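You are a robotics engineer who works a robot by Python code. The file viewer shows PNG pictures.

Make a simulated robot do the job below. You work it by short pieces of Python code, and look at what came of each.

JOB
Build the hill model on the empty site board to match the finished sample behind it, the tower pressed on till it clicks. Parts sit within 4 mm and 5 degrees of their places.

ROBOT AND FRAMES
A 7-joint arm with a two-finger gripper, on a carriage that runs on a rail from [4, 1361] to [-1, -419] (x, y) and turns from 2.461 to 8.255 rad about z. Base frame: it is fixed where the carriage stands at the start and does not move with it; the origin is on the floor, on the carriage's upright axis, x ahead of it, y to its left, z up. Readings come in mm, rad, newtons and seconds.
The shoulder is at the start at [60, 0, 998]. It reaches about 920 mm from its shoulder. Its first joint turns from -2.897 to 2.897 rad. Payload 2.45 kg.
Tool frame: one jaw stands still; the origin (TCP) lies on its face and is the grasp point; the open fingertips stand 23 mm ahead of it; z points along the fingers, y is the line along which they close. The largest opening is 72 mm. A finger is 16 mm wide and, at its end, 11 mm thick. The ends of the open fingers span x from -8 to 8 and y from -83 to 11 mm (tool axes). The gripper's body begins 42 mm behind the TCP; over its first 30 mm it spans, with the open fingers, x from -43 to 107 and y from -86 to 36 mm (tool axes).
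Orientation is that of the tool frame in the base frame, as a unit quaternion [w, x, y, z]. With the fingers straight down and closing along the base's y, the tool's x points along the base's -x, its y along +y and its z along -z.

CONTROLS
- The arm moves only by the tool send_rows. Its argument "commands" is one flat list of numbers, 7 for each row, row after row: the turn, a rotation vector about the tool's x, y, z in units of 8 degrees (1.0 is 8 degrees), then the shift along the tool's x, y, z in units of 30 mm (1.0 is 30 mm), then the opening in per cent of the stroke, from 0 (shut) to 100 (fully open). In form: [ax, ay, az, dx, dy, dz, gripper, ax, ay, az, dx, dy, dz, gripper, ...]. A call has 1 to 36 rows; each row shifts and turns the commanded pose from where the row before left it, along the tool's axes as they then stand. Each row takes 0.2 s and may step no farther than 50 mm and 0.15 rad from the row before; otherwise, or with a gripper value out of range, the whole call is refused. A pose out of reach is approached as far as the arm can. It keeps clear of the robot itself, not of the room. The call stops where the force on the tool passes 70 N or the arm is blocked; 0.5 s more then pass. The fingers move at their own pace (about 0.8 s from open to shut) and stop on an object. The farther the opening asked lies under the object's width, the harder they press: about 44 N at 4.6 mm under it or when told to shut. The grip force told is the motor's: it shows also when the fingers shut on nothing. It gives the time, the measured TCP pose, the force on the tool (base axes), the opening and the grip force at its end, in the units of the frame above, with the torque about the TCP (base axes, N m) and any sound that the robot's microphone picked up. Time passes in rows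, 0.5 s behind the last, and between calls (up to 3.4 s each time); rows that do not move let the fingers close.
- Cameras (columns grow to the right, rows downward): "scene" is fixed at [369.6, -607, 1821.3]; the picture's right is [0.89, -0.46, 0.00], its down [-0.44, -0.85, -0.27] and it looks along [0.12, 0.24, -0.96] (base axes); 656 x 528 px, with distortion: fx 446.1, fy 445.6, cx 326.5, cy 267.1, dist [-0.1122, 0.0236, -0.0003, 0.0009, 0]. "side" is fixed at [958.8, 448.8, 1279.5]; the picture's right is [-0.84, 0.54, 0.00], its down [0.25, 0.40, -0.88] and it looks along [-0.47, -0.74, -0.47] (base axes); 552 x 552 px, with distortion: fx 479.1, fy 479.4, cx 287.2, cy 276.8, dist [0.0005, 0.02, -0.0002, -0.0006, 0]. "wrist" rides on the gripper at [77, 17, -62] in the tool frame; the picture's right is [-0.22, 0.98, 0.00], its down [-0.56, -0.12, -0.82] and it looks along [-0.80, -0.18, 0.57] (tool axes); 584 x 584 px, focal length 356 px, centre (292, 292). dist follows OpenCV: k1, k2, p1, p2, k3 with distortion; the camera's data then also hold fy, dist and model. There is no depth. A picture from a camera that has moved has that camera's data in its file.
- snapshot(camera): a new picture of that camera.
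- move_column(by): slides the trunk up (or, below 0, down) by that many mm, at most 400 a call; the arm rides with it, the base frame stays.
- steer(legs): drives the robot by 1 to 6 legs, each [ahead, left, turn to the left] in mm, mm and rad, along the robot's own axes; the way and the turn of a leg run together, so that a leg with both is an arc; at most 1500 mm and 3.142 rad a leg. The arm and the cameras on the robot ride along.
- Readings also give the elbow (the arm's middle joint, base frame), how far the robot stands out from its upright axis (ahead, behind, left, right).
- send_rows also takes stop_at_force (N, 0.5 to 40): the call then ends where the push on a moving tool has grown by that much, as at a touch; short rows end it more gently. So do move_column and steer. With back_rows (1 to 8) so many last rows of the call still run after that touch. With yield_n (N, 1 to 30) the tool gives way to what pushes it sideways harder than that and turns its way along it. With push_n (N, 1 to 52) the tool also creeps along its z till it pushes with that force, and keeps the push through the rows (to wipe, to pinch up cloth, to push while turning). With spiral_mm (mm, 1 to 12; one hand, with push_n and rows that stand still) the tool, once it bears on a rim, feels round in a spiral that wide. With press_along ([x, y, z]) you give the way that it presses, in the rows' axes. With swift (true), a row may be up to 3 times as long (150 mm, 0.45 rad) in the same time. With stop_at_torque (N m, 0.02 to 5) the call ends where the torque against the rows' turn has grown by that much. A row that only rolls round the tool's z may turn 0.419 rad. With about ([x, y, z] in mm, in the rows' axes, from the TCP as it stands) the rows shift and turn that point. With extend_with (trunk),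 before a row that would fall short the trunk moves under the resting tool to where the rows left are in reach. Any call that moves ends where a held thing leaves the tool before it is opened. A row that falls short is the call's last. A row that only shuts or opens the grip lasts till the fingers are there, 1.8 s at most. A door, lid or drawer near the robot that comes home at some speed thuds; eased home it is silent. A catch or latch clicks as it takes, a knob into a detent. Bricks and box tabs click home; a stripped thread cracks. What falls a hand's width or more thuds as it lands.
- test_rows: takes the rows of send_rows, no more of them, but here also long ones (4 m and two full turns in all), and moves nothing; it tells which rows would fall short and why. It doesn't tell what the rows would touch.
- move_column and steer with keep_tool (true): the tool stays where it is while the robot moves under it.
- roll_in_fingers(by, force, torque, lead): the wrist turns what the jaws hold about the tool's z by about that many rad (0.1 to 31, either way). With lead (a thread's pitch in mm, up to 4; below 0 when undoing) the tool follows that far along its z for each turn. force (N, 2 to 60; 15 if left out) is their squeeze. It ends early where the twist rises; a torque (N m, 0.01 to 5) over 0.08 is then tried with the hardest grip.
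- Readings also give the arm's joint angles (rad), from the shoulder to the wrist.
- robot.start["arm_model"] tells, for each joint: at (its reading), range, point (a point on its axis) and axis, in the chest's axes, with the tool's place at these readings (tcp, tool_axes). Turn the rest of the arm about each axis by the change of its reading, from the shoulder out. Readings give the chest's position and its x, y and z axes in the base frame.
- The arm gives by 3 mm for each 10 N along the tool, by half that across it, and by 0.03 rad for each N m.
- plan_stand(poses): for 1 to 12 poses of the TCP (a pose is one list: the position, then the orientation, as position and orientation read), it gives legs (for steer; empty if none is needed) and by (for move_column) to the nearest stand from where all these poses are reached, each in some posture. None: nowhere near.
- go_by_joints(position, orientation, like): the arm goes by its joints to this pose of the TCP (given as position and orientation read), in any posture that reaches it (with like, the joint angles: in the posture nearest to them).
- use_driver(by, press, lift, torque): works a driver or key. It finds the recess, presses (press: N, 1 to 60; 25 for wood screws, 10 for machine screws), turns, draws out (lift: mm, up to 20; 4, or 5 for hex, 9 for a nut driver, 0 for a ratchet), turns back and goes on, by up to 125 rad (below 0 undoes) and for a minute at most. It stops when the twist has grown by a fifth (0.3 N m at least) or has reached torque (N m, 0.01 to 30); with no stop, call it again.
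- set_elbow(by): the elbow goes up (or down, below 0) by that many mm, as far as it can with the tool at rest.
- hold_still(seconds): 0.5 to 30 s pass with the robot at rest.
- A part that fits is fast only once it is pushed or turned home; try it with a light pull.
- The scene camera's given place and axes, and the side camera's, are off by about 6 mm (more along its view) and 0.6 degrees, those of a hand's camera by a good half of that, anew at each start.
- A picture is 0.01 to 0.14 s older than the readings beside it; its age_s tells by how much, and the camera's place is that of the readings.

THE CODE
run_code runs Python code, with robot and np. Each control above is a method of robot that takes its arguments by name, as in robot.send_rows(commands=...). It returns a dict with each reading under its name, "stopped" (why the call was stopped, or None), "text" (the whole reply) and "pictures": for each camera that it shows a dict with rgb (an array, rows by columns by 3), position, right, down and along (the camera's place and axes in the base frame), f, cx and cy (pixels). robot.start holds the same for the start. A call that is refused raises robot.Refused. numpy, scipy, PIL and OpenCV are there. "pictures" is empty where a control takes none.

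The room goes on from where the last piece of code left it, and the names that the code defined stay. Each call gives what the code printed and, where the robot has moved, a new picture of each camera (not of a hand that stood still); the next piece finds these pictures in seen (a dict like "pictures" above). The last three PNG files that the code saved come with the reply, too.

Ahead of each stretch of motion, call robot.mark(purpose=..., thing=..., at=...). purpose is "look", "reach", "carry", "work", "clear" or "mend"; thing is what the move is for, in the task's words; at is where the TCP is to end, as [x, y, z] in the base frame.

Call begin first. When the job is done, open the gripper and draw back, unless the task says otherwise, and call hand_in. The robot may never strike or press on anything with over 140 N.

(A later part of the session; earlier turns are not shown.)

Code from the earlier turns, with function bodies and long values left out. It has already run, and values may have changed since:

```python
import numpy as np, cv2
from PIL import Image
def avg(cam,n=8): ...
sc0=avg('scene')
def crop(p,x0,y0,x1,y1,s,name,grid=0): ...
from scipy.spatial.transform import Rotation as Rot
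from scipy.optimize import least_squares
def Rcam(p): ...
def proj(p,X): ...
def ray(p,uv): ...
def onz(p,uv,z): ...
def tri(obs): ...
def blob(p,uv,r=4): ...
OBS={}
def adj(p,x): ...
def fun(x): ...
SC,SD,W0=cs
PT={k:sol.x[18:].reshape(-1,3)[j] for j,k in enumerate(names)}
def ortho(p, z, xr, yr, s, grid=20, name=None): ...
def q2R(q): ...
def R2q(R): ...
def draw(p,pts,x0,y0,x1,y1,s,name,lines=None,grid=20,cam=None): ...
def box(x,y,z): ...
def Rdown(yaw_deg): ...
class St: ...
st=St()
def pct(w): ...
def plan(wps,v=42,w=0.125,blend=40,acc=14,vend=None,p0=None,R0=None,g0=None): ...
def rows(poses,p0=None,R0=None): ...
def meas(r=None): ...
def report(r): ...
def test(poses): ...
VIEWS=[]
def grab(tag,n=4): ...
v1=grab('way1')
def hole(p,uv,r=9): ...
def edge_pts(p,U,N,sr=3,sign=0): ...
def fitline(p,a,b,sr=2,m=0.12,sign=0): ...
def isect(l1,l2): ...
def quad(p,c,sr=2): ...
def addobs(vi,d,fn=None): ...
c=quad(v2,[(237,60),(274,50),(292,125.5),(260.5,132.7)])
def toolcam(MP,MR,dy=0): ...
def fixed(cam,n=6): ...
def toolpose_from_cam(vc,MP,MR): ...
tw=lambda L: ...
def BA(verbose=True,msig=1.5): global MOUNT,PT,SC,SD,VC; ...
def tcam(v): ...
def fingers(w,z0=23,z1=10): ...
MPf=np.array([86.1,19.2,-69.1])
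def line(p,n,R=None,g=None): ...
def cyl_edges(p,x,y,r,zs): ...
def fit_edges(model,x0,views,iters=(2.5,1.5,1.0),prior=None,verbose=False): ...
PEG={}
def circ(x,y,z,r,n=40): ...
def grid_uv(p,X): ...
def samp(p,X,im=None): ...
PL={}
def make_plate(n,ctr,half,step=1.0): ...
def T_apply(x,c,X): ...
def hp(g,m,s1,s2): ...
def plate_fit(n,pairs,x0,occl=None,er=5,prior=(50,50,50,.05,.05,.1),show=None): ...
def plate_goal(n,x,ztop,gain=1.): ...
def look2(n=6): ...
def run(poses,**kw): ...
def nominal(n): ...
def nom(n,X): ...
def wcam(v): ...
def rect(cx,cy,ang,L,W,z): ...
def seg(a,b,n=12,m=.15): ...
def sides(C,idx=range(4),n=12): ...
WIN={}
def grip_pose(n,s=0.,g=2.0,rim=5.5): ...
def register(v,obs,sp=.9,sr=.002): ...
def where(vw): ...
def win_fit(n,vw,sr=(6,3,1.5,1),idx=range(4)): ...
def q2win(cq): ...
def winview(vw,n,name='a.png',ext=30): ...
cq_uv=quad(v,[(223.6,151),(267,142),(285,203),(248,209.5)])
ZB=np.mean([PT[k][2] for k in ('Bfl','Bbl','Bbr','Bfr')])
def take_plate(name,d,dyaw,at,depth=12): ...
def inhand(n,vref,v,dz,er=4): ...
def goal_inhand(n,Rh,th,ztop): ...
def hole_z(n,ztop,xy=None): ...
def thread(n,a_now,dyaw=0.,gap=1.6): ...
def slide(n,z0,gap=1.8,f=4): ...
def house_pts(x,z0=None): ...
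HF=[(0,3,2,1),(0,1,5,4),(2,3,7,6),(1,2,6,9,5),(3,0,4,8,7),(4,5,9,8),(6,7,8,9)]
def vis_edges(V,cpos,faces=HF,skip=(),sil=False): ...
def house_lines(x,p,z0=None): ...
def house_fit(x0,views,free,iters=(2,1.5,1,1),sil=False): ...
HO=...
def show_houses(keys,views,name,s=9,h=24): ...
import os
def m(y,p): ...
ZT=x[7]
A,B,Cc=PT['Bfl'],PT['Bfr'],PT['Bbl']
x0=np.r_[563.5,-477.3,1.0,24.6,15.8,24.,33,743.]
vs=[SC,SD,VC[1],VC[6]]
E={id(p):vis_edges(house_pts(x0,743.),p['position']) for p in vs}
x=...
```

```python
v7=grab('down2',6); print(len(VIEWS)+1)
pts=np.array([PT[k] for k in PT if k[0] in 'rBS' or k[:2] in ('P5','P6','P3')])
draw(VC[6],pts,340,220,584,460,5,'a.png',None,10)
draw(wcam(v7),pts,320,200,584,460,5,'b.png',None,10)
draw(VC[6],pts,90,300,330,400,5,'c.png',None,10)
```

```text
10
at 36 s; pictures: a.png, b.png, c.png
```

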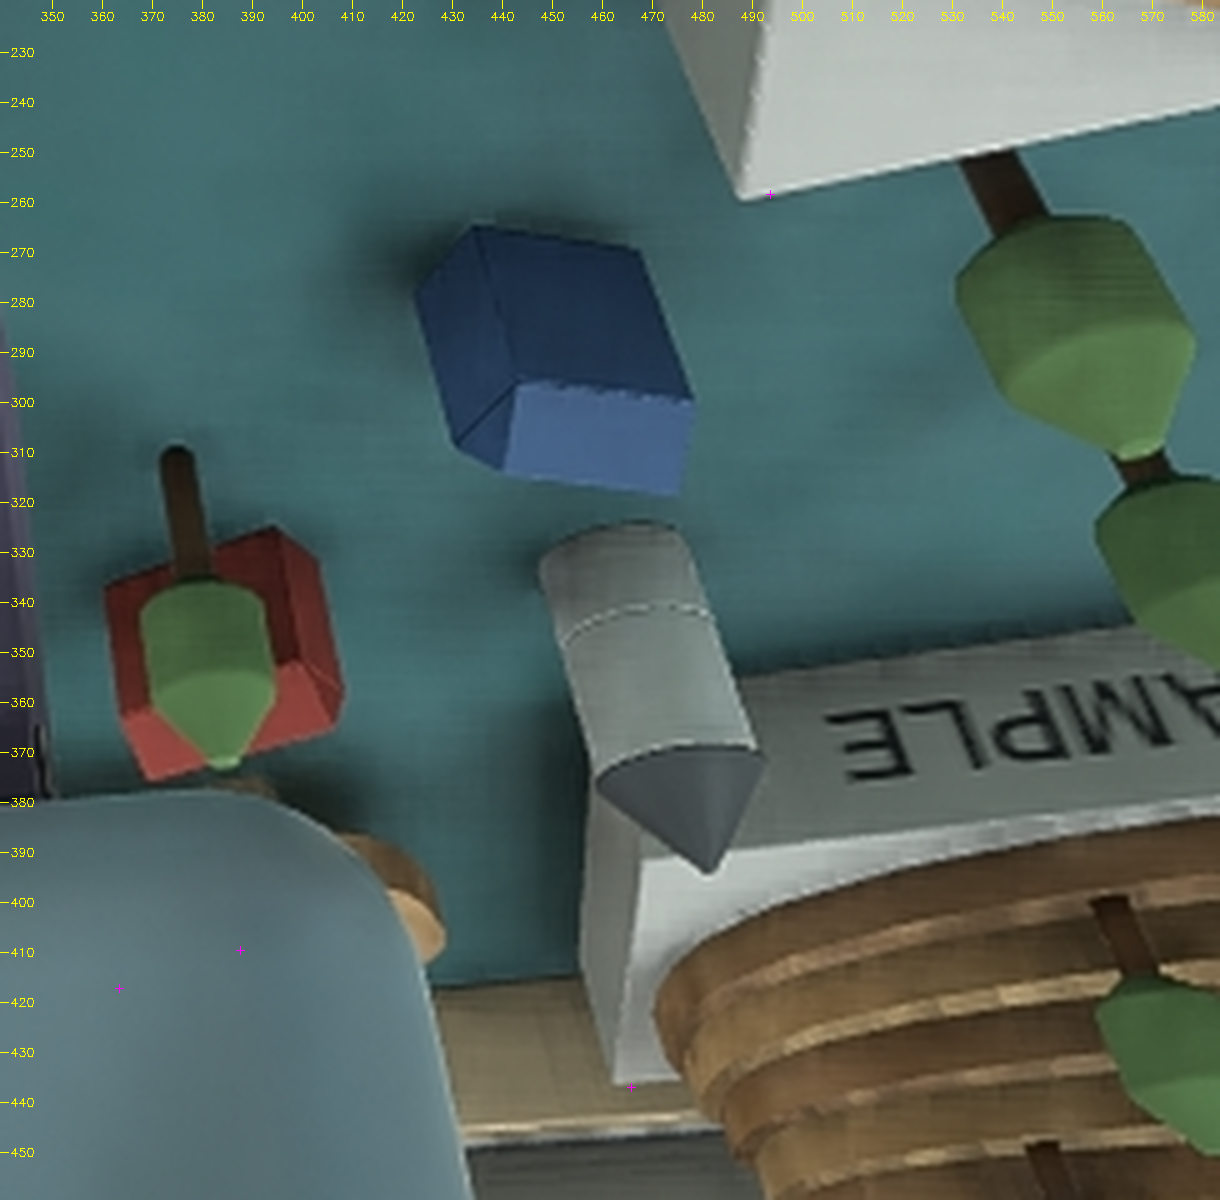

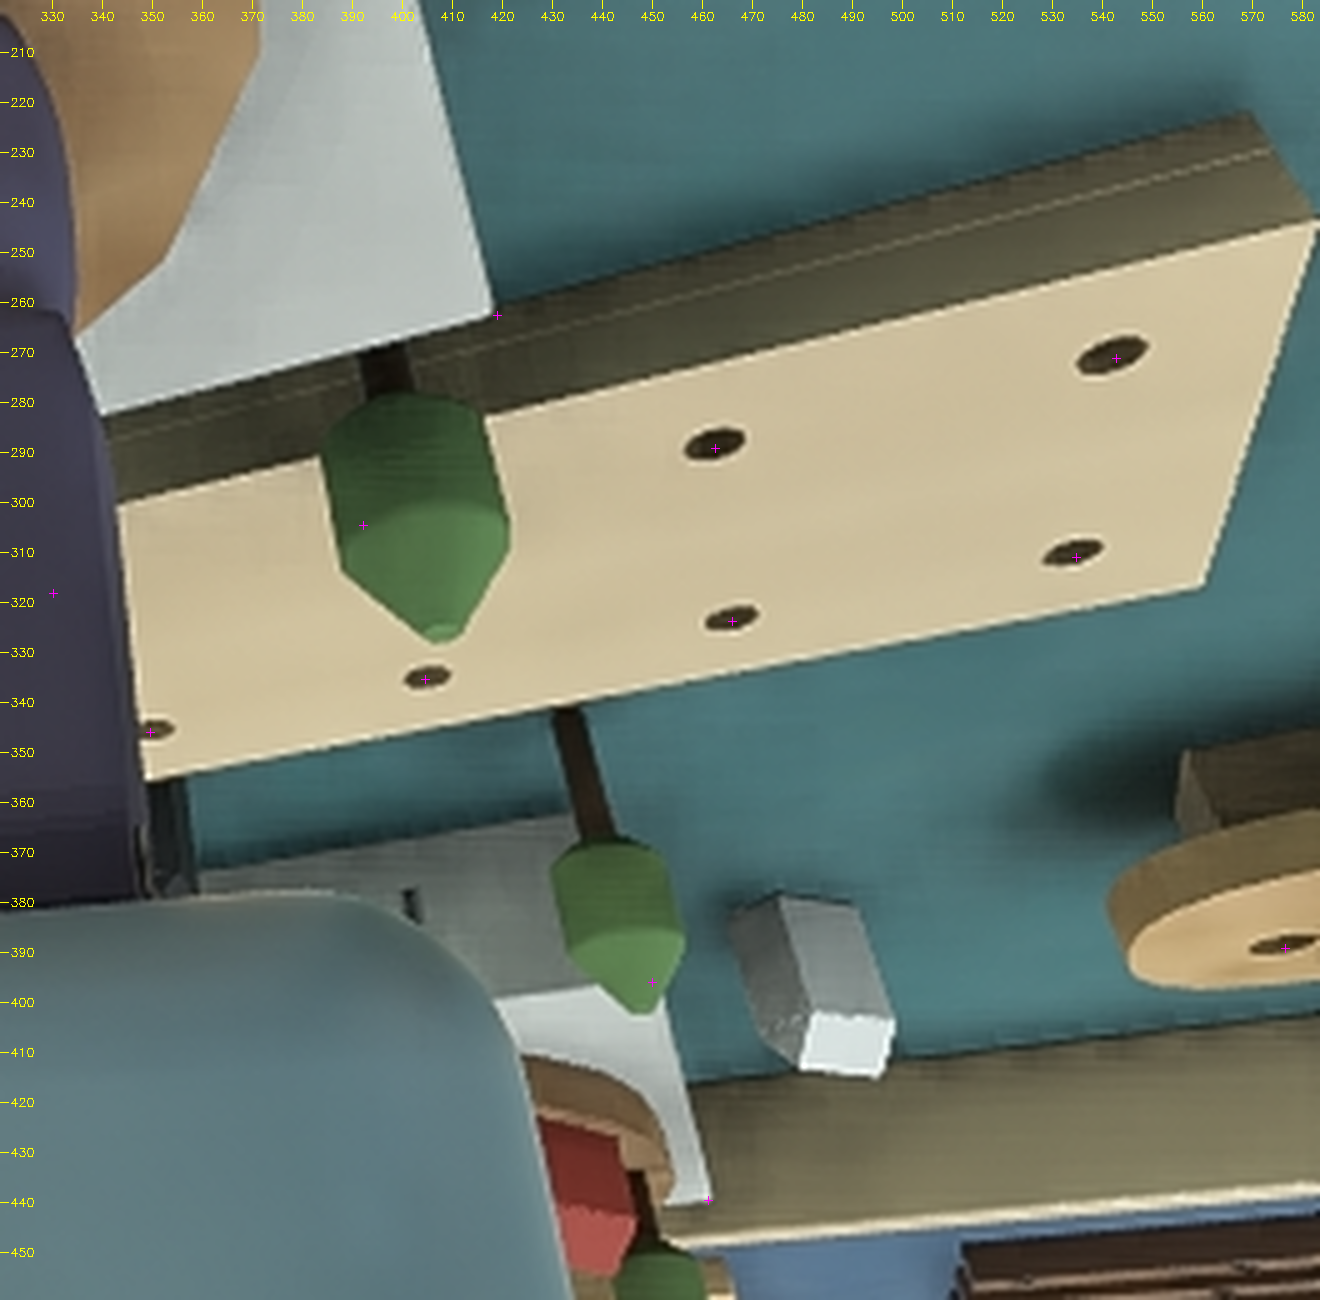

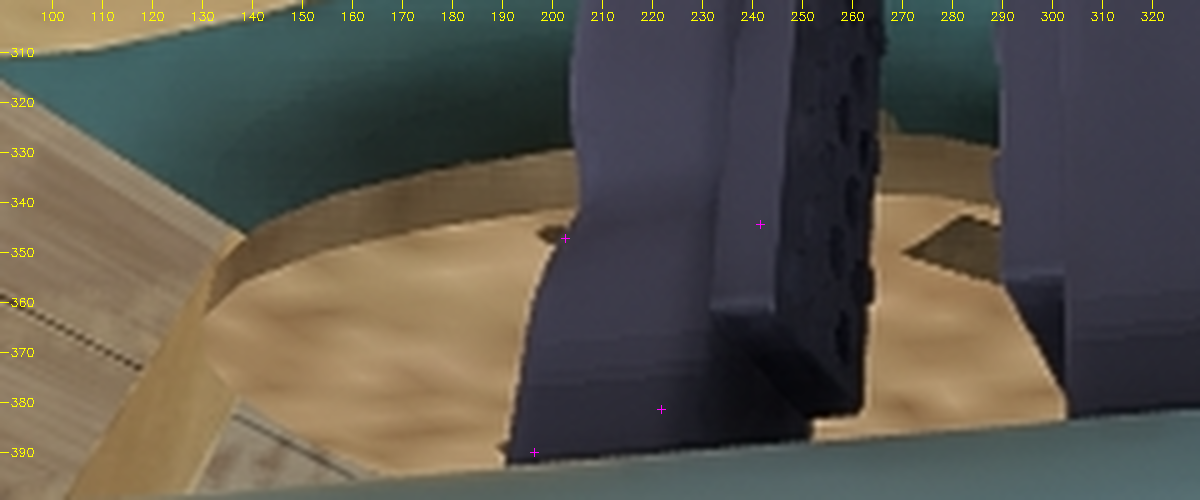

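```python
v6=VIEWS[6]
la=fitline(v6,(492.5,228),(487.6,258),1.5); lb=fitline(v6,(490,259.2),(583,240.7),1.5); print(isect(la,lb)); addobs(8,{'Bbr':isect(la,lb)})
la=fitline(v6,(467.3,392),(462.4,435),1.5); lb=fitline(v6,(487,388.8),(583,379.3),1.5); lc=fitline(v6,(463,436.2),(474,435.4),1.5)
addobs(8,{'Sfr':isect(la,lb),'Sbr':isect(la,lc)}); print(OBS['Sfr'],OBS['Sbr'])
cS=quad(sc0,[(365.9,184.5),(425.8,156.4),(476.6,236),(415.8,268)],1.5); print(cS)
addobs(0,{'Sfr':(415.9,268.1)})
addobs(10,{'r1':(542,270.5),'r2':(462.5,288.3),'r5':(534,310),'r6':(465.8,323.2),'r7':(405,335)},11)
la=fitline(v7,(403.5,202),(418,261),1.5); lb=fitline(v7,(340,282.3),(417,262.5),1.5); addobs(10,{'Bbl':isect(la,lb)}); print(OBS['Bbl'][10])
la=fitline(v7,(453,403),(461.7,439),1.5); lb=fitline(v7,(453,440.7),(461.5,439.9),1.5); lc=fitline(v7,(419,399.7),(438,397.2),1.5)
addobs(10,{'Sbl':isect(la,lb),'Sfl':isect(la,lc)})
# house corners as tie points
addobs(8,{'h1':(474.8,318.7),'h2':(440,313.6),'h3':(467.3,269.6)})
crop(v1,60,235,105,280,16,'a.png',5)
for k in ('h1','h2','h3'): OBS.pop(k)
old={k:PT[k].copy() for k in PT}
BA(False)
for k in ['P2a','P2b','Bbr','Bbl','Bfl','Sfr','Sbr','Sfl','Sbl','PW2a','PW2c','P1a','P3a','P5a','r1','r7']: print(k,PT[k],PT[k]-old.get(k,PT[k]),{i:np.round(proj(([SC,SD]+VC)[i],PT[k])[0]-uv,1).tolist() for i,uv in OBS[k].items()})
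w2=q2win(onz(VC[6],cq_uv,PT['P2a'][2])); print(w2[:2],np.degrees(w2[2]),w2[3:].round(2).tolist())
```

```text
[487.3 259.7]
{8: array([468.5, 391.7])} {0: array([476.6, 236. ]), 1: array([ 63.3, 312.7]), 8: array([461.3, 436.8])}
[[365.7 184.3]
 [425.6 155.9]
 [478.3 237.3]
 [416.4 269.8]]
[418.7 262.5]
0 [ 7.7 -2.2 -9.5] [-0.6, -0.39, -0.38]
1 [-2.3  0.8  1.6] [-0.33, 0.19, -0.37]
2 [ 0.4 -0.3 -0.1] [-0.03, -0.06, -0.03]
3 [0.7 0.7 0.2] [-0.01, 0.01, 0.07]
4 [0.1 1.  0.2] [-0.0, -0.06, 0.03]
5 [-0.8 -0.6 -0.9] [0.01, 0.04, -0.04]
6 [0. 0. 0.] [0.0, 0.0, -0.0]
7 [ 0.  0. -0.] [0.0, 0.0, -0.0]
8 [-0.3 -0.5 -0.2] [0.0, 0.03, 0.06]
9 [-0.  0.  0.] [-0.0, 0.0, 0.0]
10 [-0.2  0.1  0.6] [0.06, 0.03, -0.18]
11 [ 7.7  4.2 -5.5] [-0.04, 0.05, 0.18]
cost 37.67473206461567
P2a [ 454.7 -699.7  770.9] [ 1.1 -0.6 -0.5] {0: [-0.0, 0.1], 1: [0.0, -0.1], 2: [0.1, 0.1], 8: [0.0, -0.0]}
P2b [ 437.1 -668.1  771. ] [ 0.9 -0.7 -0.5] {0: [0.0, 0.1], 1: [0.1, 0.2], 2: [0.1, 0.1], 8: [-0.0, -0.0]}
Bbr [ 510.5 -463.8  776.4] [ 0.8 -0.9 -0.5] {0: [-0.1, 0.0], 1: [0.0, -0.3], 3: [0.1, 0.1], 8: [-0.0, 0.0]}
Bbl [ 510.7 -213.8  776.6] [ 0.3 -0.5 -0.4] {0: [-0.0, -0.1], 1: [-0.4, 0.2], 2: [0.2, -0.2], 3: [-0.1, 0.1], 10: [-0.0, -0.0]}
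Bfl [ 330.7 -214.   776.5] [ 0.2 -0.6 -0.5] {0: [0.1, 0.0], 1: [0.7, -0.0], 2: [-0.1, 0.1], 3: [0.0, -0.0]}
Sfr [ 710.5 -463.9  776.5] [0. 0. 0.] {8: [-0.1, 0.1], 0: [-0.1, -0.1]}
Sbr [ 890.4 -464.6  776.5] [ 1.  -0.5 -0.5] {0: [0.5, 0.1], 1: [0.0, -0.1], 8: [0.2, -0.1]}
Sfl [ 711.2 -214.7  776.4] [ 0.3  0.2 -0.5] {0: [0.1, -0.1], 1: [0.2, 0.0], 2: [0.3, 0.1], 10: [-0.1, 0.1]}
Sbl [ 889.8 -214.7  776.6] [ 0.5  0.3 -0.4] {0: [-0.6, -0.0], 1: [-0.1, 0.0], 10: [-0.1, -0.1]}
PW2a [ 415.7 -561.   770.9] [ 0.1 -0.  -0.5] {8: [0.0, -0.0], 2: [-0.0, 0.1]}
PW2c [ 447.4 -548.   770.9] [ 0.3  0.3 -0.5] {8: [-0.0, -0.1], 2: [0.1, 0.4]}
P1a [ 464.7 -128.9  770.9] [ 0.1 -0.4 -0.5] {0: [-0.2, -0.0], 1: [-0.0, -0.0], 2: [0.0, 0.1], 3: [-0.0, 0.0]}
P3a [ 633.6 -710.4  770.9] [ 1.1 -0.4 -0.5] {0: [0.1, 0.0], 1: [0.0, 0.0], 2: [0.0, -0.1]}
P5a [ 776.2 -576.6  770.9] [ 0.9 -0.1 -0.5] {0: [0.0, 0.1], 1: [0.0, 0.0], 2: [0.1, 0.1]}
r1 [ 573.1 -151.1  756.8] [ 0.2 -0.4 -0.5] {0: [0.1, 0.0], 1: [-0.0, -0.1], 2: [-0.0, -0.0], 10: [0.1, -0.0]}
r7 [ 618.9 -235.1  756.8] [ 0.3 -0.3 -0.5] {0: [0.0, -0.1], 1: [0.0, -0.1], 2: [-0.0, 0.0], 3: [-0.0, -0.1], 10: [0.0, 0.0]}
[ 431.6 -554.5] -7.256676549157938 [29.81, 16.9]
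at 36 s; pictures: a.png
```

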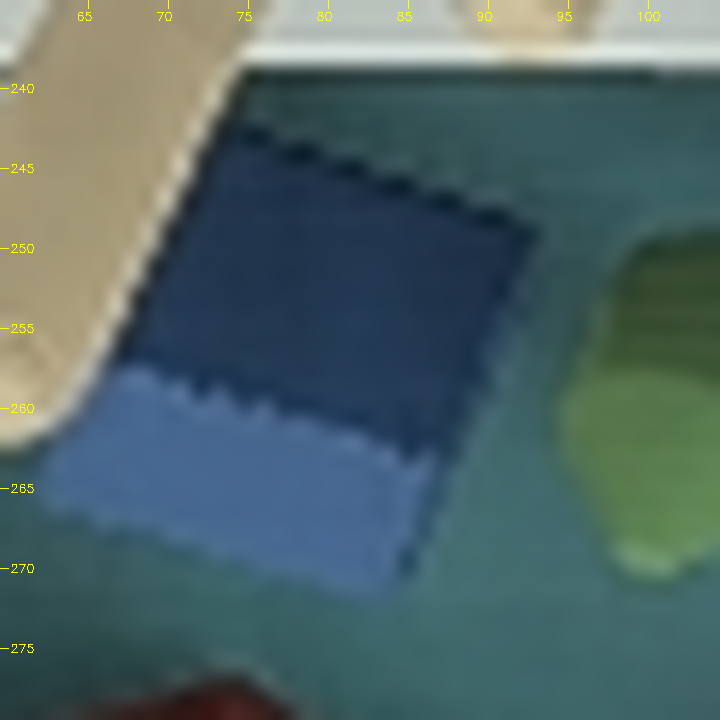

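```python
ZB=np.mean([PT[k][2] for k in ('Bfl','Bbl','Bbr','Bfr')]); ZP=np.mean([PT[k][2] for k in PT if k[0]=='P']); print(ZB,ZP)
for n,zt,vs in (('a',848,[VC[1],SD,SC]),('b',835,[VC[1],VC[0],SD,SC])):
    mm=lambda x,p:cyl_edges(p,x[0],x[1],x[2],np.linspace(ZB+5,zt-6,25))
    PEG[n]=fit_edges(mm,PEG[n]+[.6,-.6,0],vs,(2,1.5,1)); print(n,PEG[n].round(2).tolist())
d=PEG['b'][:2]-PEG['a'][:2]; print(np.linalg.norm(d),np.degrees(np.arctan2(d[1],d[0])))
for n,cc,hh in ((1,(423,-61),(92,122)),(2,(415,-641),(85,110)),(3,(611,-661),(72,92)),(4,(603,-7),(60,73)),(5,(758,-555),(52,60)),(6,(747,-101),(40,46))): make_plate(n,cc,hh)
for n in (2,3): PL[n]['mask']&=PL[n]['X'][...,1]>-742
WIN[1]=q2win(onz(VC[2],c,ZP)); WIN[2]=w2
for n,vs in ((3,[SC,VC[0]]),(4,[SC,SD]),(5,[SC])):
    WIN[n]=x=fit_edges(lambda x,p:sides(rect(*x,ZP)),WIN[n]+[.6,-.4,0,0,0],vs,(1.5,1,1)); print(n,x[:2],np.degrees(x[2]).round(1),x[3:])
ids=(0,1,2,3,6,8)
MR=Rot.from_matrix(np.array([Rcam(VC[i])@VIEWS[i]['tR'] for i in ids])).mean().as_matrix(); TC=toolcam(MPf,MR)
for i in ids:
    tp,tR=toolpose_from_cam(VC[i],MPf,MR); print(VIEWS[i]['tag'],tp-VIEWS[i]['tp'],np.degrees(Rot.from_matrix(tR@VIEWS[i]['tR'].T).as_rotvec()).round(2).tolist())
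where(VC[8])
x0=np.r_[563.5,-477.3,1.0,24.6,15.8,24.,33,743.]; vs=[SC,SD,VC[1],VC[6]]
E={id(p):vis_edges(house_pts(x0,743.),p['position']) for p in vs}
for vv in ([VC[1],VC[6]],[SD,VC[6]],vs):
    x=fit_edges(m,x0,vv,(2.5,2,1.5,1,1),verbose=True); print(x.round(2).tolist(),np.degrees(x[2]))
cs_,cd_=look2(); x1=plate_fit(1,[(SC,cs_),(SD,cd_)],np.r_[nominal(1)]+[.6,-.6,0,0,0,0],prior=(50,50,.3,.001,.001,.1))
```

```text
776.5415802453133 770.9208005762855
a [459.83, -409.92, 4.95]
b [444.9, -377.0, 3.39]
36.15366368928758 114.4022425660458
3 [ 585.2 -595.8] 33.3 [25.4 16.1]
4 [621.   51.2] -16.1 [21.5 16.2]
5 [ 731.6 -526.6] 61.9 [18.2 16.4]
start [2.9 1.1 0.3] [-0.03, -0.08, 0.01]
way1 [3.2 0.7 0.3] [0.02, -0.17, -0.0]
way2 [1.6 1.5 0.6] [0.03, -0.04, -0.04]
pre1 [1.7 2.6 1.2] [-0.05, 0.15, -0.12]
pre2 [3. 1. 0.] [0.02, 0.17, 0.17]
down2 [ 3.   1.6 -0.3] [0.01, -0.02, -0.02]
TCP seen [ 451.3 -251.   813.5] minus cmd [2.3 2.  0.7] rot [0.08, -0.17, -0.01]
median res 0.2
[565.41, -476.15, 1.02, 24.41, 15.91, 24.82, 34.08, 741.52] 58.61147774627461
median res 0.22
[565.17, -476.17, 1.02, 24.49, 15.87, 24.68, 34.02, 741.7] 58.69196344500301
median res 0.21
[565.23, -476.18, 1.01, 24.66, 15.61, 24.91, 34.21, 741.52] 57.92515590862665
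a [469.22, -401.29, 788.81] b [452.85, -368.93, 788.7] dir 116.83 rot [1.94, -4.53, 0.23] corr [np.float64(0.05), np.float64(0.08)] [22031, 20034]
at 36 s; pictures: none, as the robot has not moved
```

```python
PEGA=np.array([459.75,-410.15]); PDIR=114.4; OFF=np.array([2.3,1.8,0.3])
ZT=741.6; HO['blue']=np.r_[x[:2],1.02,24.5,15.9,24.8,34.1]
for k,vs in (('red',[SC,VC[0],VC[1],VC[6]]),('yellow',[SC,SD,VC[0]]),('white',[SC,SD,VC[0],VC[8]]),('black',[SC,SD,VC[0],VC[1]])):
    h=np.array(HO[k],float); h[4:7]=HO['blue'][4:7]
    if k=='red': h[:2]=[637,-529]
    HO[k]=house_fit(h,vs,[0,1,2,3])
def lathe_sil(p,x,y,z0,prof,n=8,R=None):
    """silhouette samples of a body of revolution; prof: list of ((h0,r0),(h1,r1))"""
    R=np.eye(3) if R is None else R; o=np.array([x,y,z0]); c_=R.T@(p['position']-o); D=np.hypot(c_[0],c_[1]); az=np.arctan2(c_[1],c_[0]); out=[]
    for (h0,r0),(h1,r1) in prof:
        k=(r1-r0)/(h1-h0); cs=np.clip((r0+k*(c_[2]-h0))/D,-.999,.999); t=np.linspace(.15,.85,n); h=h0+t*(h1-h0); r=r0+t*(r1-r0)
        for s in (-1,1):
            a=az+s*np.arccos(cs); out.append(np.c_[r*np.cos(a),r*np.sin(a),h]@R.T+o)
    return out
def arc(p,x,y,z0,h,r,near=True,half=60,n=10,R=None):
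    R=np.eye(3) if R is None else R; o=np.array([x,y,z0]); c_=R.T@(p['position']-o); a=np.arctan2(c_[1],c_[0])+(0 if near else np.pi)+np.radians(np.linspace(-half,half,n))
    return np.c_[r*np.cos(a),r*np.sin(a),np.full(n,h)]@R.T+o
def tree_model(x,y,s,p,z0=None,R=None,base=True):
    z0=ZT if z0 is None else z0; rt,rc,h1,h2,h3,r3=s
    L=lathe_sil(p,x,y,z0,[((0,rt),(h1*.55,rt)),((h1+2,rc),(h2,rc)),((h2,rc),(h3,r3))],R=R)
    L+=[arc(p,x,y,z0,h2,rc,R=R),arc(p,x,y,z0,h3,r3,False,40,4,R=R)]
    if base: L+=[arc(p,x,y,z0,0,rt,True,40,4,R=R)]
    return L
TS=np.array([2.7,8.7,24,40,52.5,2.])
TR={}
for k,(a,b) in {'L':((329,120),(256,422)),'t2':((353.4,191.3),(218,339)),'t3':((307.8,216.8),(278.6,314.5)),'t4':((352.8,240.2),(222.2,302)),'t5':((339.5,256),(238.5,291.5)),'t6':((367.6,263.4),(207,288.5)),'t7':((348.7,285.8),(229.2,275)),'t8':((388.6,312.7),(190,264.7))}.items():
    TR[k]=tri([(SC,a),(SD,b)])[0][:2]
x=fit_edges(lambda x,p:tree_model(x[0],x[1],x[2:],p),np.r_[TR['t8'],TS],[VC[6],VC[1],SD],(3,2,1.5,1,1),verbose=True); print(x.round(2).tolist())
x=fit_edges(lambda x,p:tree_model(x[0],x[1],x[2:],p,base=False),np.r_[TR['t3'],x[2:]],[VC[8],VC[1],SD],(3,2,1.5,1,1),verbose=True); print(x.round(2).tolist()); TS=x[2:]
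for k,vs in {'L':[SD,VC[0],VC[1]],'t2':[SD,VC[0],VC[8]],'t3':[SD,VC[1],VC[8]],'t4':[SD,VC[0],VC[1]],'t5':[SD,VC[0]],'t6':[SD,VC[6]],'t7':[SD,VC[1],VC[6]],'t8':[SD,VC[1],VC[6]]}.items():
    y=fit_edges(lambda x,p:tree_model(x[0],x[1],TS,p),TR[k],vs,(2,1.5,1,1)); print(k,TR[k],y); TR[k]=y
def tower_model(x,y,s,p,z0=None,R=None):
    z0=ZT if z0 is None else z0; r,h1,r2,h2=s
    return lathe_sil(p,x,y,z0,[((0,r),(h1-3,r)),((h1,r2),(h2,.5))],R=R)+[arc(p,x,y,z0,0,r,R=R),arc(p,x,y,z0,h1,r2,R=R)]
t0_=tri([(SC,(396.5,277.5)),(SD,(176,281))])[0]; print(t0_)
TW=fit_edges(lambda x,p:tower_model(x[0],x[1],x[2:],p),[*t0_[:2],11.5,40,12.3,58],[VC[6],SD],(4,3,2,1.5,1,1),verbose=True); print(TW.round(2).tolist())
L=sum([tree_model(*TR[k],TS,VC[6]) for k in ('t8','t7','t6')],[])+tower_model(*TW[:2],TW[2:],VC[6])+house_lines(HO['red'],VC[6])+house_lines(HO['blue'],VC[6])
draw(VC[6],[],340,240,584,410,5,'a.png',L,10)
L=sum([tree_model(*TR[k],TS,VC[8]) for k in ('t3','t2')],[])+house_lines(HO['white'],VC[8])
draw(VC[8],[],370,260,520,425,7,'b.png',L,10)
```

```text
median res 0.17
[637.86, -528.96] -69.4 [33.84, 15.9, 24.8, 34.1]
median res 0.18
[864.64, -580.36] -2.4 [29.12, 15.9, 24.8, 34.1]
median res 0.2
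[788.65, -185.06] 48.6 [20.65, 15.9, 24.8, 34.1]
median res 0.18
[659.93, -291.87] -4.8 [17.49, 15.9, 24.8, 34.1]
median res 0.11
[596.8, -528.11, 3.33, 8.9, -3995.79, 41.28, 51.22, 1.88]
median res 0.0
[539.11, -226.27, 2.91, 8.76, -12388.08, 41.29, 51.19, 1.94]
L [716.8  -2.3] [717.1  -2.8]
t2 [ 673.6 -217. ] [ 673.3 -217.8]
t3 [ 539. -226.] [ 539.1 -226.3]
t4 [ 609.3 -331.3] [ 609.2 -332. ]
t5 [ 561.1 -351.8] [ 560.7 -353.1]
t6 [ 612.3 -399.7] [ 611.7 -399.9]
t7 [ 545.  -427.6] [ 544.8 -427.7]
t8 [ 597.6 -528.1] [ 596.7 -528.1]
[ 656.7 -463.3  779.2]
median res 0.11
[656.1, -462.24, 12.0, 39.21, 12.74, 55.92]
at 36 s; pictures: a.png, b.png
```

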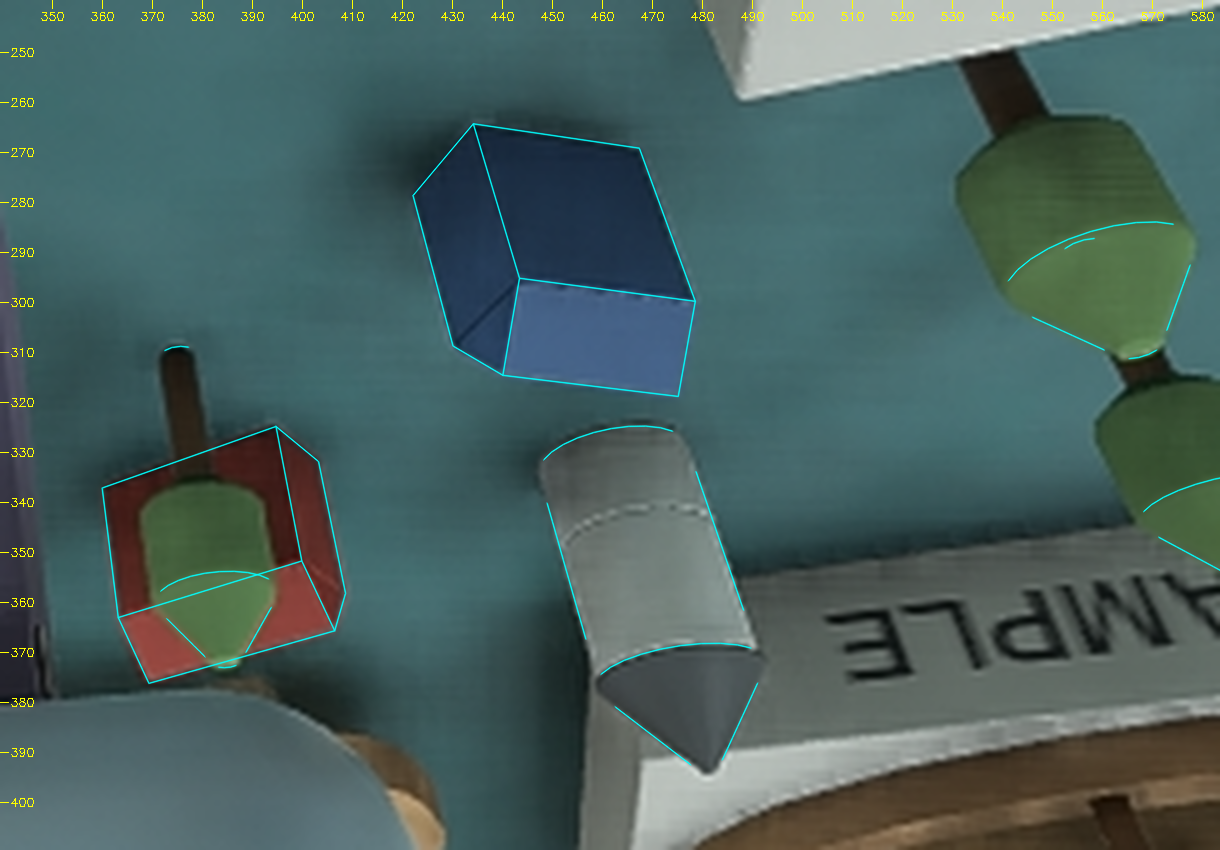

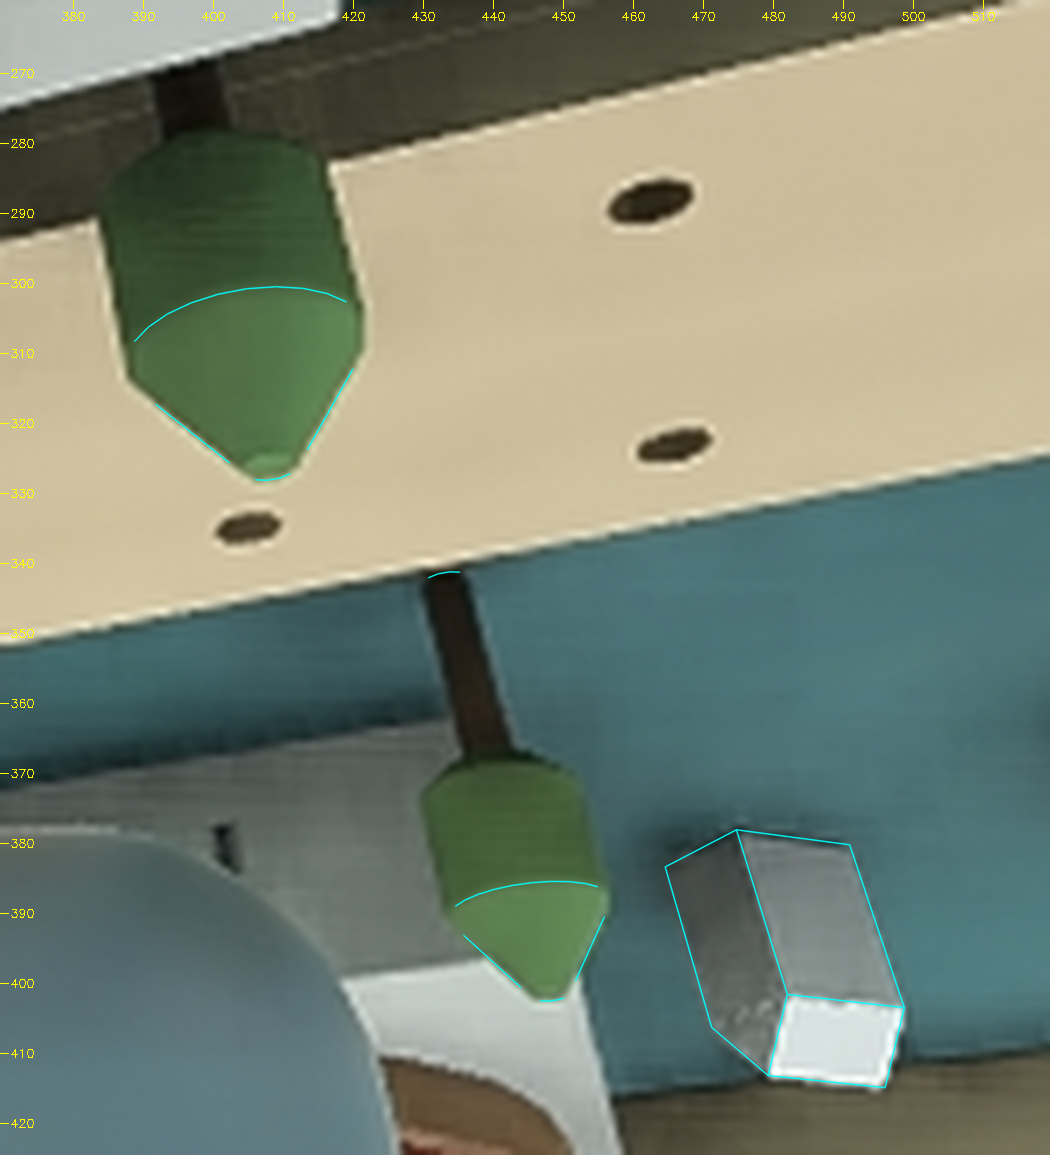

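```python
TS[2]=27.
def release_plate(name,w=10.3,up=(5,14)):
    robot.mark(purpose='clear',thing=name,at=[float(st.p[0]),float(st.p[1]),float(st.p[2]+40)])
    p=st.p+st.R[:,1]*1.6
    return [(st.p.copy(),st.R,pct(w)),(p,st.R,pct(w))]+[(p+[0,0,z],st.R,pct(w)) for z in up]
r=run(line(st.p+[0,0.3,-2.7],2,Rot.from_euler('z',0.2,degrees=True).as_matrix()@st.R))
ps=release_plate('second hill layer')
r=run(ps+plan([(ps[-1][0]+[0,0,45],None,None),((520,-205,895),Rdown(-60),pct(24))],p0=ps[-1][0],g0=ps[-1][2],blend=40))
def Rtilt(yaw,tilt): return Rdown(yaw)@Rot.from_euler('y',tilt,degrees=True).as_matrix()
RY=Rtilt(np.degrees(HO['yellow'][2])-180,33); print(RY)
GY=np.r_[HO['yellow'][:2],ZT+35.6]+RY[:,1]*(8+3)-np.r_[RY[:2,0]/np.linalg.norm(RY[:2,0]),0]*9; print(GY)
robot.mark(purpose='reach',thing='yellow house',at=[float(x) for x in GY])
def drive(dy):
    b0=np.array(st.last['chest position']); r=robot.steer(legs=[[0,dy,0]]); st.last=r
    b1=np.array(r['chest position']); print(b1-b0,r['robot x, y, heading'],r['chest axes']); 
    h=np.arctan2(r['chest axes'][0][1],r['chest axes'][0][0])-st.h; st.h+=h; D=Rot.from_euler('z',h).as_matrix()
    st.p=b1+D@(st.p-b0); st.R=D@st.R; report(r); return r
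st.h=0.
r=drive(-421)
```

```text
t 36.6 pos [ 447.8 -252.2  811.3] err [-1.2  0.5  1.2] rot err [0.08, -0.16, -0.18] w 4.7 gf 42.5 F [-0.2, 3.3, 0.5] T [-0.04, 0.01, -0.02] stopped None
   > joints allow a turn about the tool's z of: [5.76, -3.316]
t 40.5 pos [ 520.4 -203.8  895.6] err [0.4 1.2 0.6] rot err [-0.1, 0.06, -0.0] w 23.9 gf 0.0 F [-1.1, 1.3, 0.6] T [-0.01, -0.01, -0.01] stopped None
   > joints allow a turn about the tool's z of: [4.712, -4.014]
[[ 0.8 -0.   0.5]
 [-0.  -1.  -0. ]
 [ 0.5  0.  -0.8]]
[ 855.2 -591.   777.2]
[  -0.1 -416.4   -0.4] [-0.4, -414.6, -0.006] [[1.0, -0.0016, 0.0], [0.0016, 1.0, 0.0001], [0.0, -0.0001, 1.0]]
t 43.2 pos [ 519.7 -621.3  894.6] err [0.1 0.9 0. ] rot err [-0.1, 0.06, 0.09] w 23.9 gf 0.1 F [0.0, 0.7, -0.3] T [-0.01, 0.0, -0.01] stopped None
at 43 s; pictures: scene, wrist, side
```

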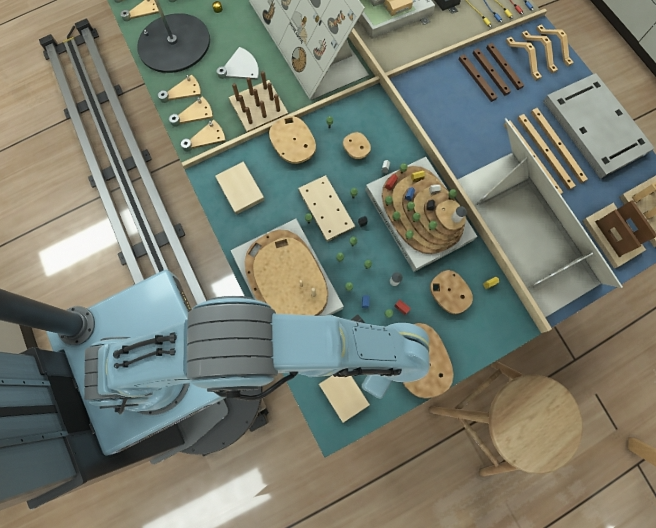

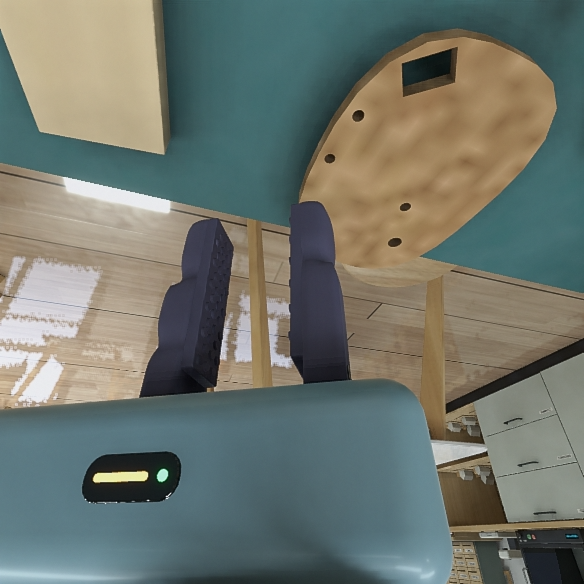

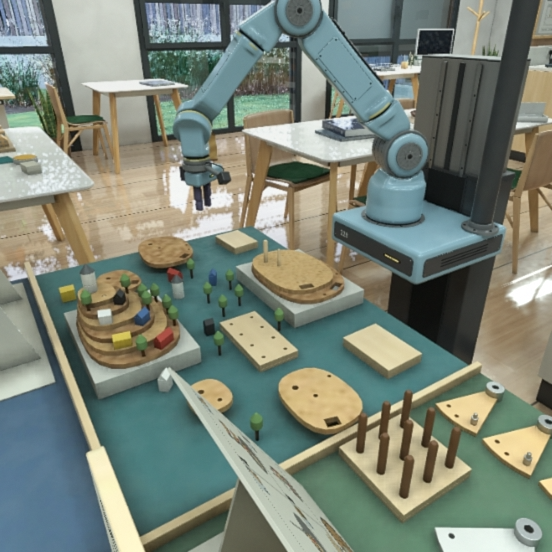

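```python
v=grab('way3')
def holes_obs(v,keys,r=10,w=None):
    w=w or wcam(v); out=[]
    for k in keys:
        X=PT[k] if isinstance(k,str) else k; uv=hole(v,proj(w,X)[0],r)
        if uv is None: print('miss',k); continue
        out.append((X,uv))
    return out
obs=holes_obs(v,['P3a','P3b','P3t1','P3t2'],13); print([o[1] for o in obs])
V3=register(v,obs,sp=2); where(V3)
cq3=quad(v,[(401,63),(457.5,47),(454.5,83),(403,96.5)],2.5); w3=onz(V3,cq3,ZP); print(w3)
WIN[3]=win_fit(3,V3,(3,1.5,1)); winview(V3,3)
cs_,cd_=look2(); x2=plate_fit(2,[(SC,cs_),(SD,cd_)],nominal(2),prior=(50,50,.3,.001,.001,.1))
pre=GY-RY[:,2]*45
ps=plan([((700,-600,890),Rtilt(-150,18),pct(24)),(pre+[-15,0,25]-OFF,RY,pct(24)),(pre-OFF,RY,pct(24))],w=.145,blend=50)
print(len(ps)); test(ps+[(GY-OFF,RY,pct(24))])
```

```text
[array([394.3, 241.9]), array([404.9, 206.5]), array([357.8, 115.4]), array([329.4, 158.1])]
reg [-2.  -0.  -0.6] [0.02, 0.01, -0.06] res [0.1, -0.1, -0.2, 0.1, 0.9, 0.1, -0.8, -0.2]
TCP seen [ 521.8 -620.9  894.8] minus cmd [2.2 1.3 0.2] rot [-0.19, -0.02, 0.18]
[[ 570.1 -596.3  770.9]
 [ 591.6 -582.   770.9]
 [ 600.9 -596.   770.9]
 [ 579.4 -610.3  770.9]]
median res 0.09
[ 585.5 -596.2] 33.62 [25.85, 16.8]
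a [459.52, -410.36, 796.9] b [444.41, -377.46, 796.95] dir 114.66 rot [-0.02, 0.0, -4.48] corr [np.float64(0.95), np.float64(0.64)] [19117, 19461]
19
every row is in reach
at 43 s; pictures: scene, wrist, side, a.png
```

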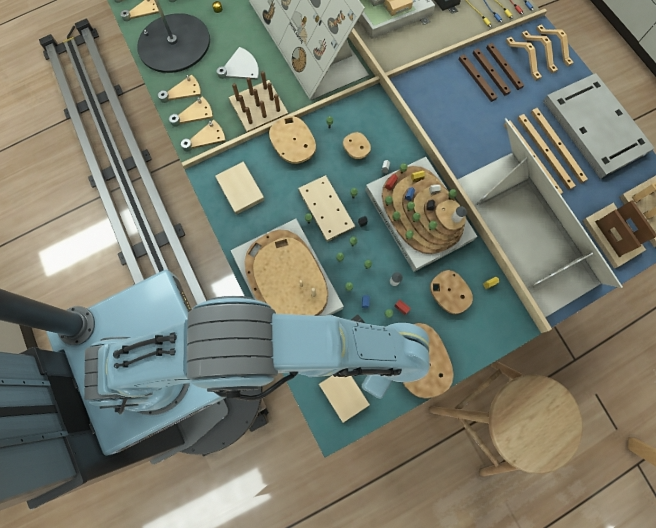

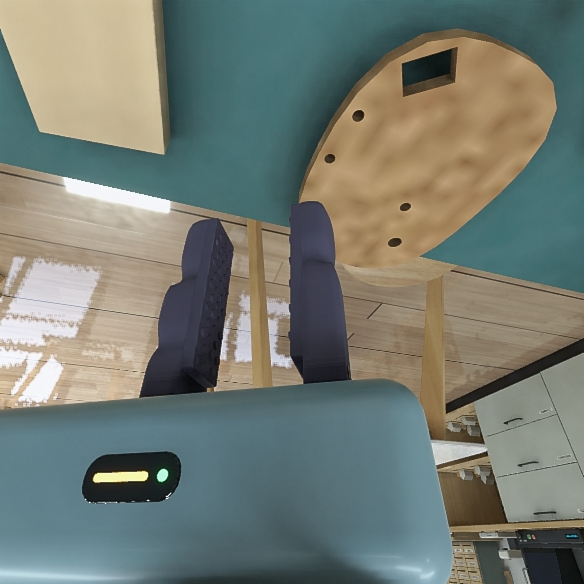

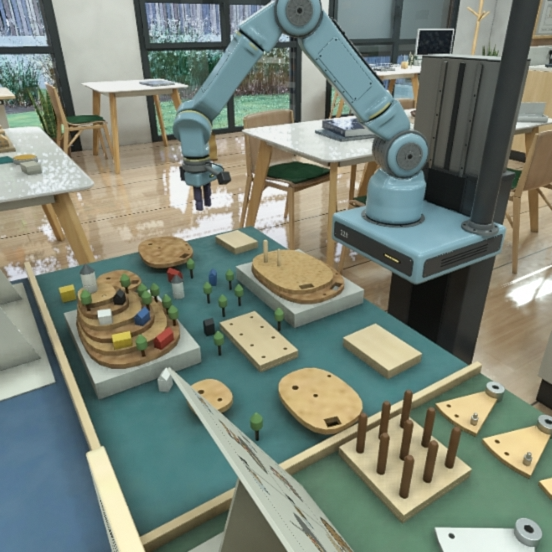

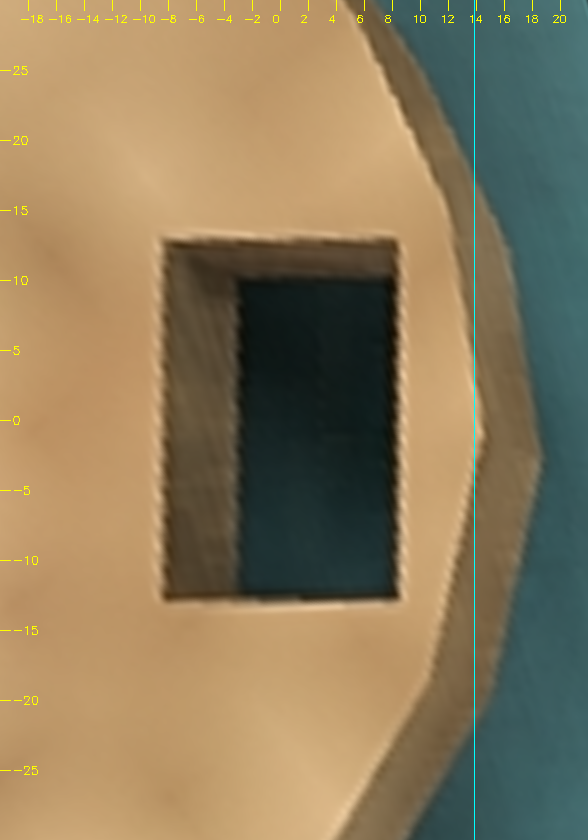

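```python
r=run(ps); print(r['joint angles'])
v=grab('preY'); vw=wcam(v)
draw(vw,[PT['P5a'],PT['P5b']],130,60,430,400,3.5,'a.png',house_lines(HO['yellow'],vw),10)
```

```text
t 47.5 pos [ 827.7 -591.2  816.5] err [-0.7  0.6  1.9] rot err [-0.29, 0.23, 0.13] w 23.9 gf 0.1 F [0.2, -0.4, 0.0] T [-0.01, 0.02, 0.01] stopped None
   > joints allow a turn about the tool's z of: [0.873, -6.109]
[0.073, 1.257, -0.469, 0.895, 0.752, 0.693, 2.224]
at 47 s; pictures: scene, wrist, side, a.png
```

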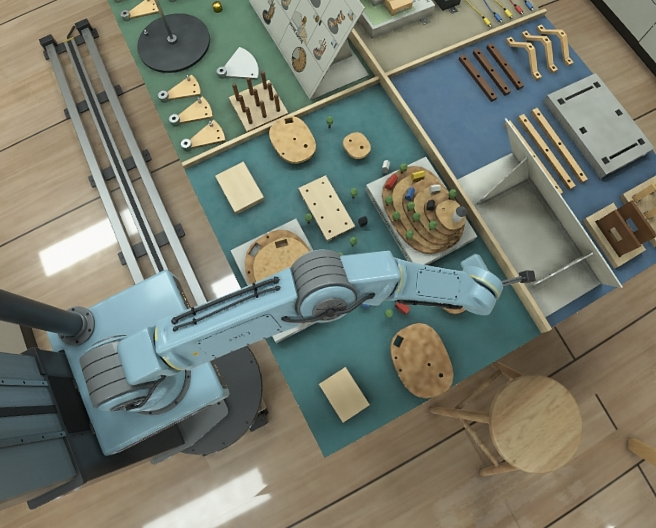

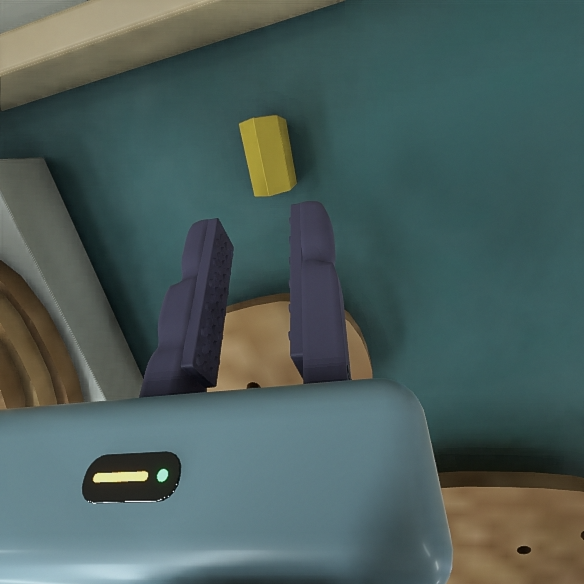

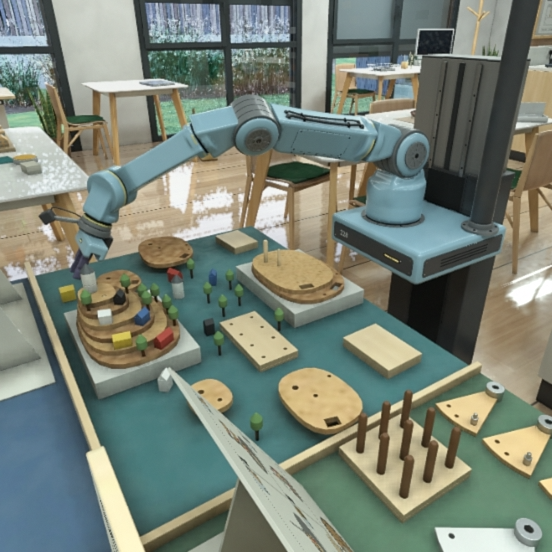

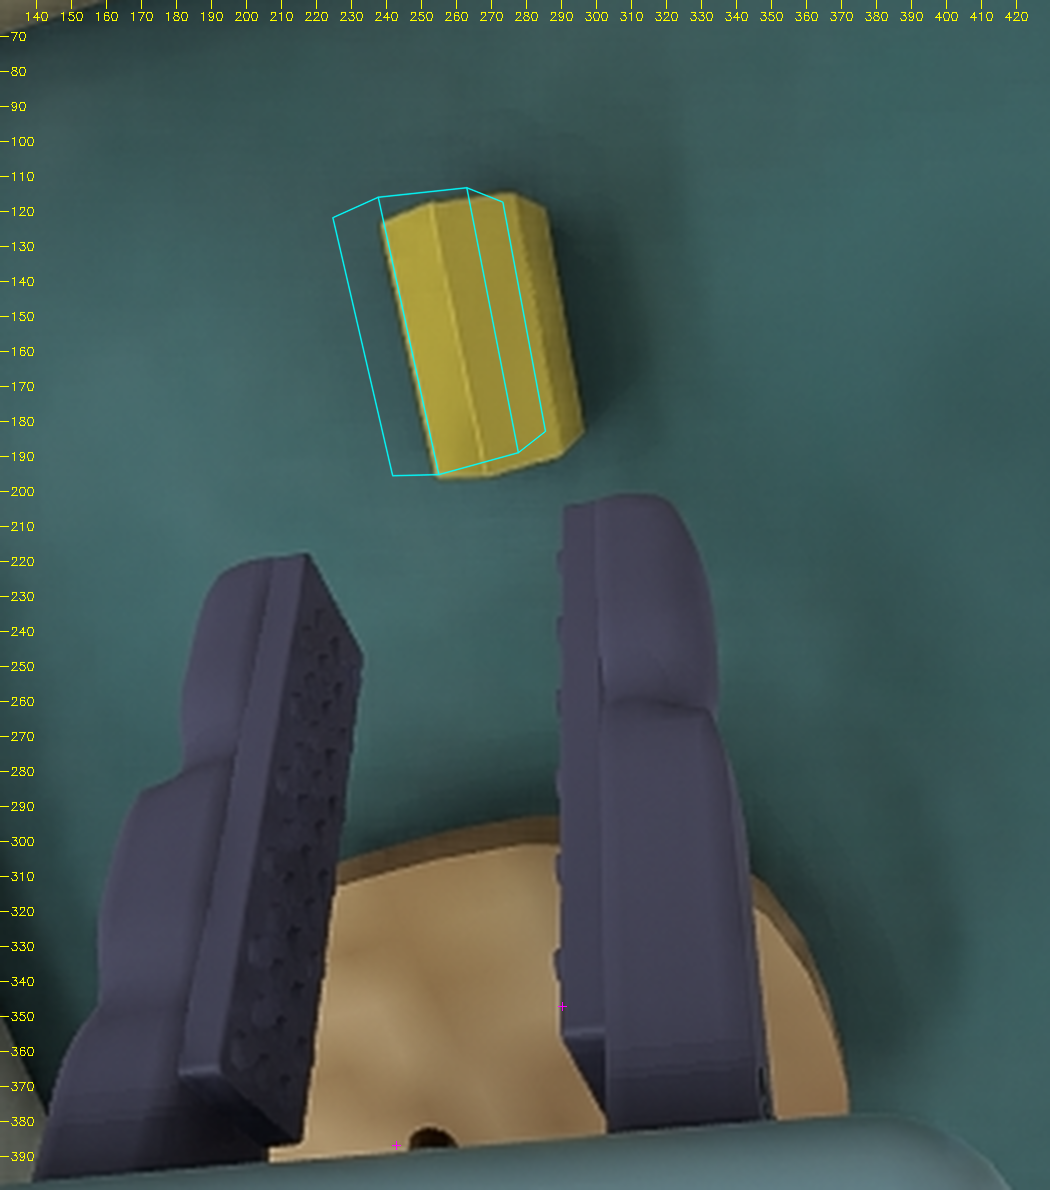

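```python
def cam_by_model(vw,lines_fn,obs=(),shift=(0,0,0),iters=(4,2,1.5,1),sp=3,sr=.003):
    """pose of the wrist camera from model edges (world) and points"""
    base=adj(vw,np.r_[shift,0,0,0]); x=np.zeros(6); L=lines_fn(base); Xs=np.vstack(L)
    for sr_ in iters:
        p=adj(base,x); U=[proj(p,l) for l in L]; T=np.vstack([np.gradient(u,axis=0) for u in U]); T/=np.linalg.norm(T,axis=1)[:,None]+1e-9; N=np.c_[-T[:,1],T[:,0]]
        E,w=edge_pts(vw,np.vstack(U),N,sr_); w=np.clip(w/4,0,1)
        def f(x):
            q=adj(base,x); r=[((proj(q,Xs)-E)*N).sum(1)*w/.5,x[:3]/sp,x[3:]/sr]
            for X,uv in obs: r.append((proj(q,X)[0]-uv)/.4)
            return np.concatenate(r)
        s=least_squares(f,x,loss='soft_l1',x_scale=[1,1,1,.003,.003,.003]); x=s.x
    print('cam shift',x[:3]+shift,np.degrees(x[3:]).round(2).tolist(),'med res',(np.median(np.abs(s.fun[:len(Xs)]))*.5).round(2))
    return adj(base,x)
obs=holes_obs(v,['P3a'],13,adj(vw,np.r_[0,4.5,0,0,0,0])); print(obs,proj(vw,PT['P3a']))
hl=lambda k:(lambda p:[seg(a,b,10,.15) for a,b in house_lines(HO[k],p)])
vw2=cam_by_model(vw,hl('yellow'),obs,(0,4.7,0)); tp,tR=where(vw2)
hy=house_fit(HO['yellow'],[vw2],[0,1,2,3,4],(1.5,1,1))
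draw(vw2,[PT['P5a'],PT['P5b']],210,90,330,220,8,'a.png',house_lines(hy,vw2),10)
```

```text
miss P3a
[] [[579.6 532.8]]
cam shift [1.5 5.1 1.9] [-0.06, -0.03, -0.02] med res 0.21
TCP seen [ 829.2 -589.9  817.1] minus cmd [0.8 1.8 2.5] rot [-0.32, 0.24, 0.18]
median res 0.17
[864.65, -580.3] -2.5 [29.07, 16.09, 24.8, 34.1]
at 47 s; pictures: a.png
```

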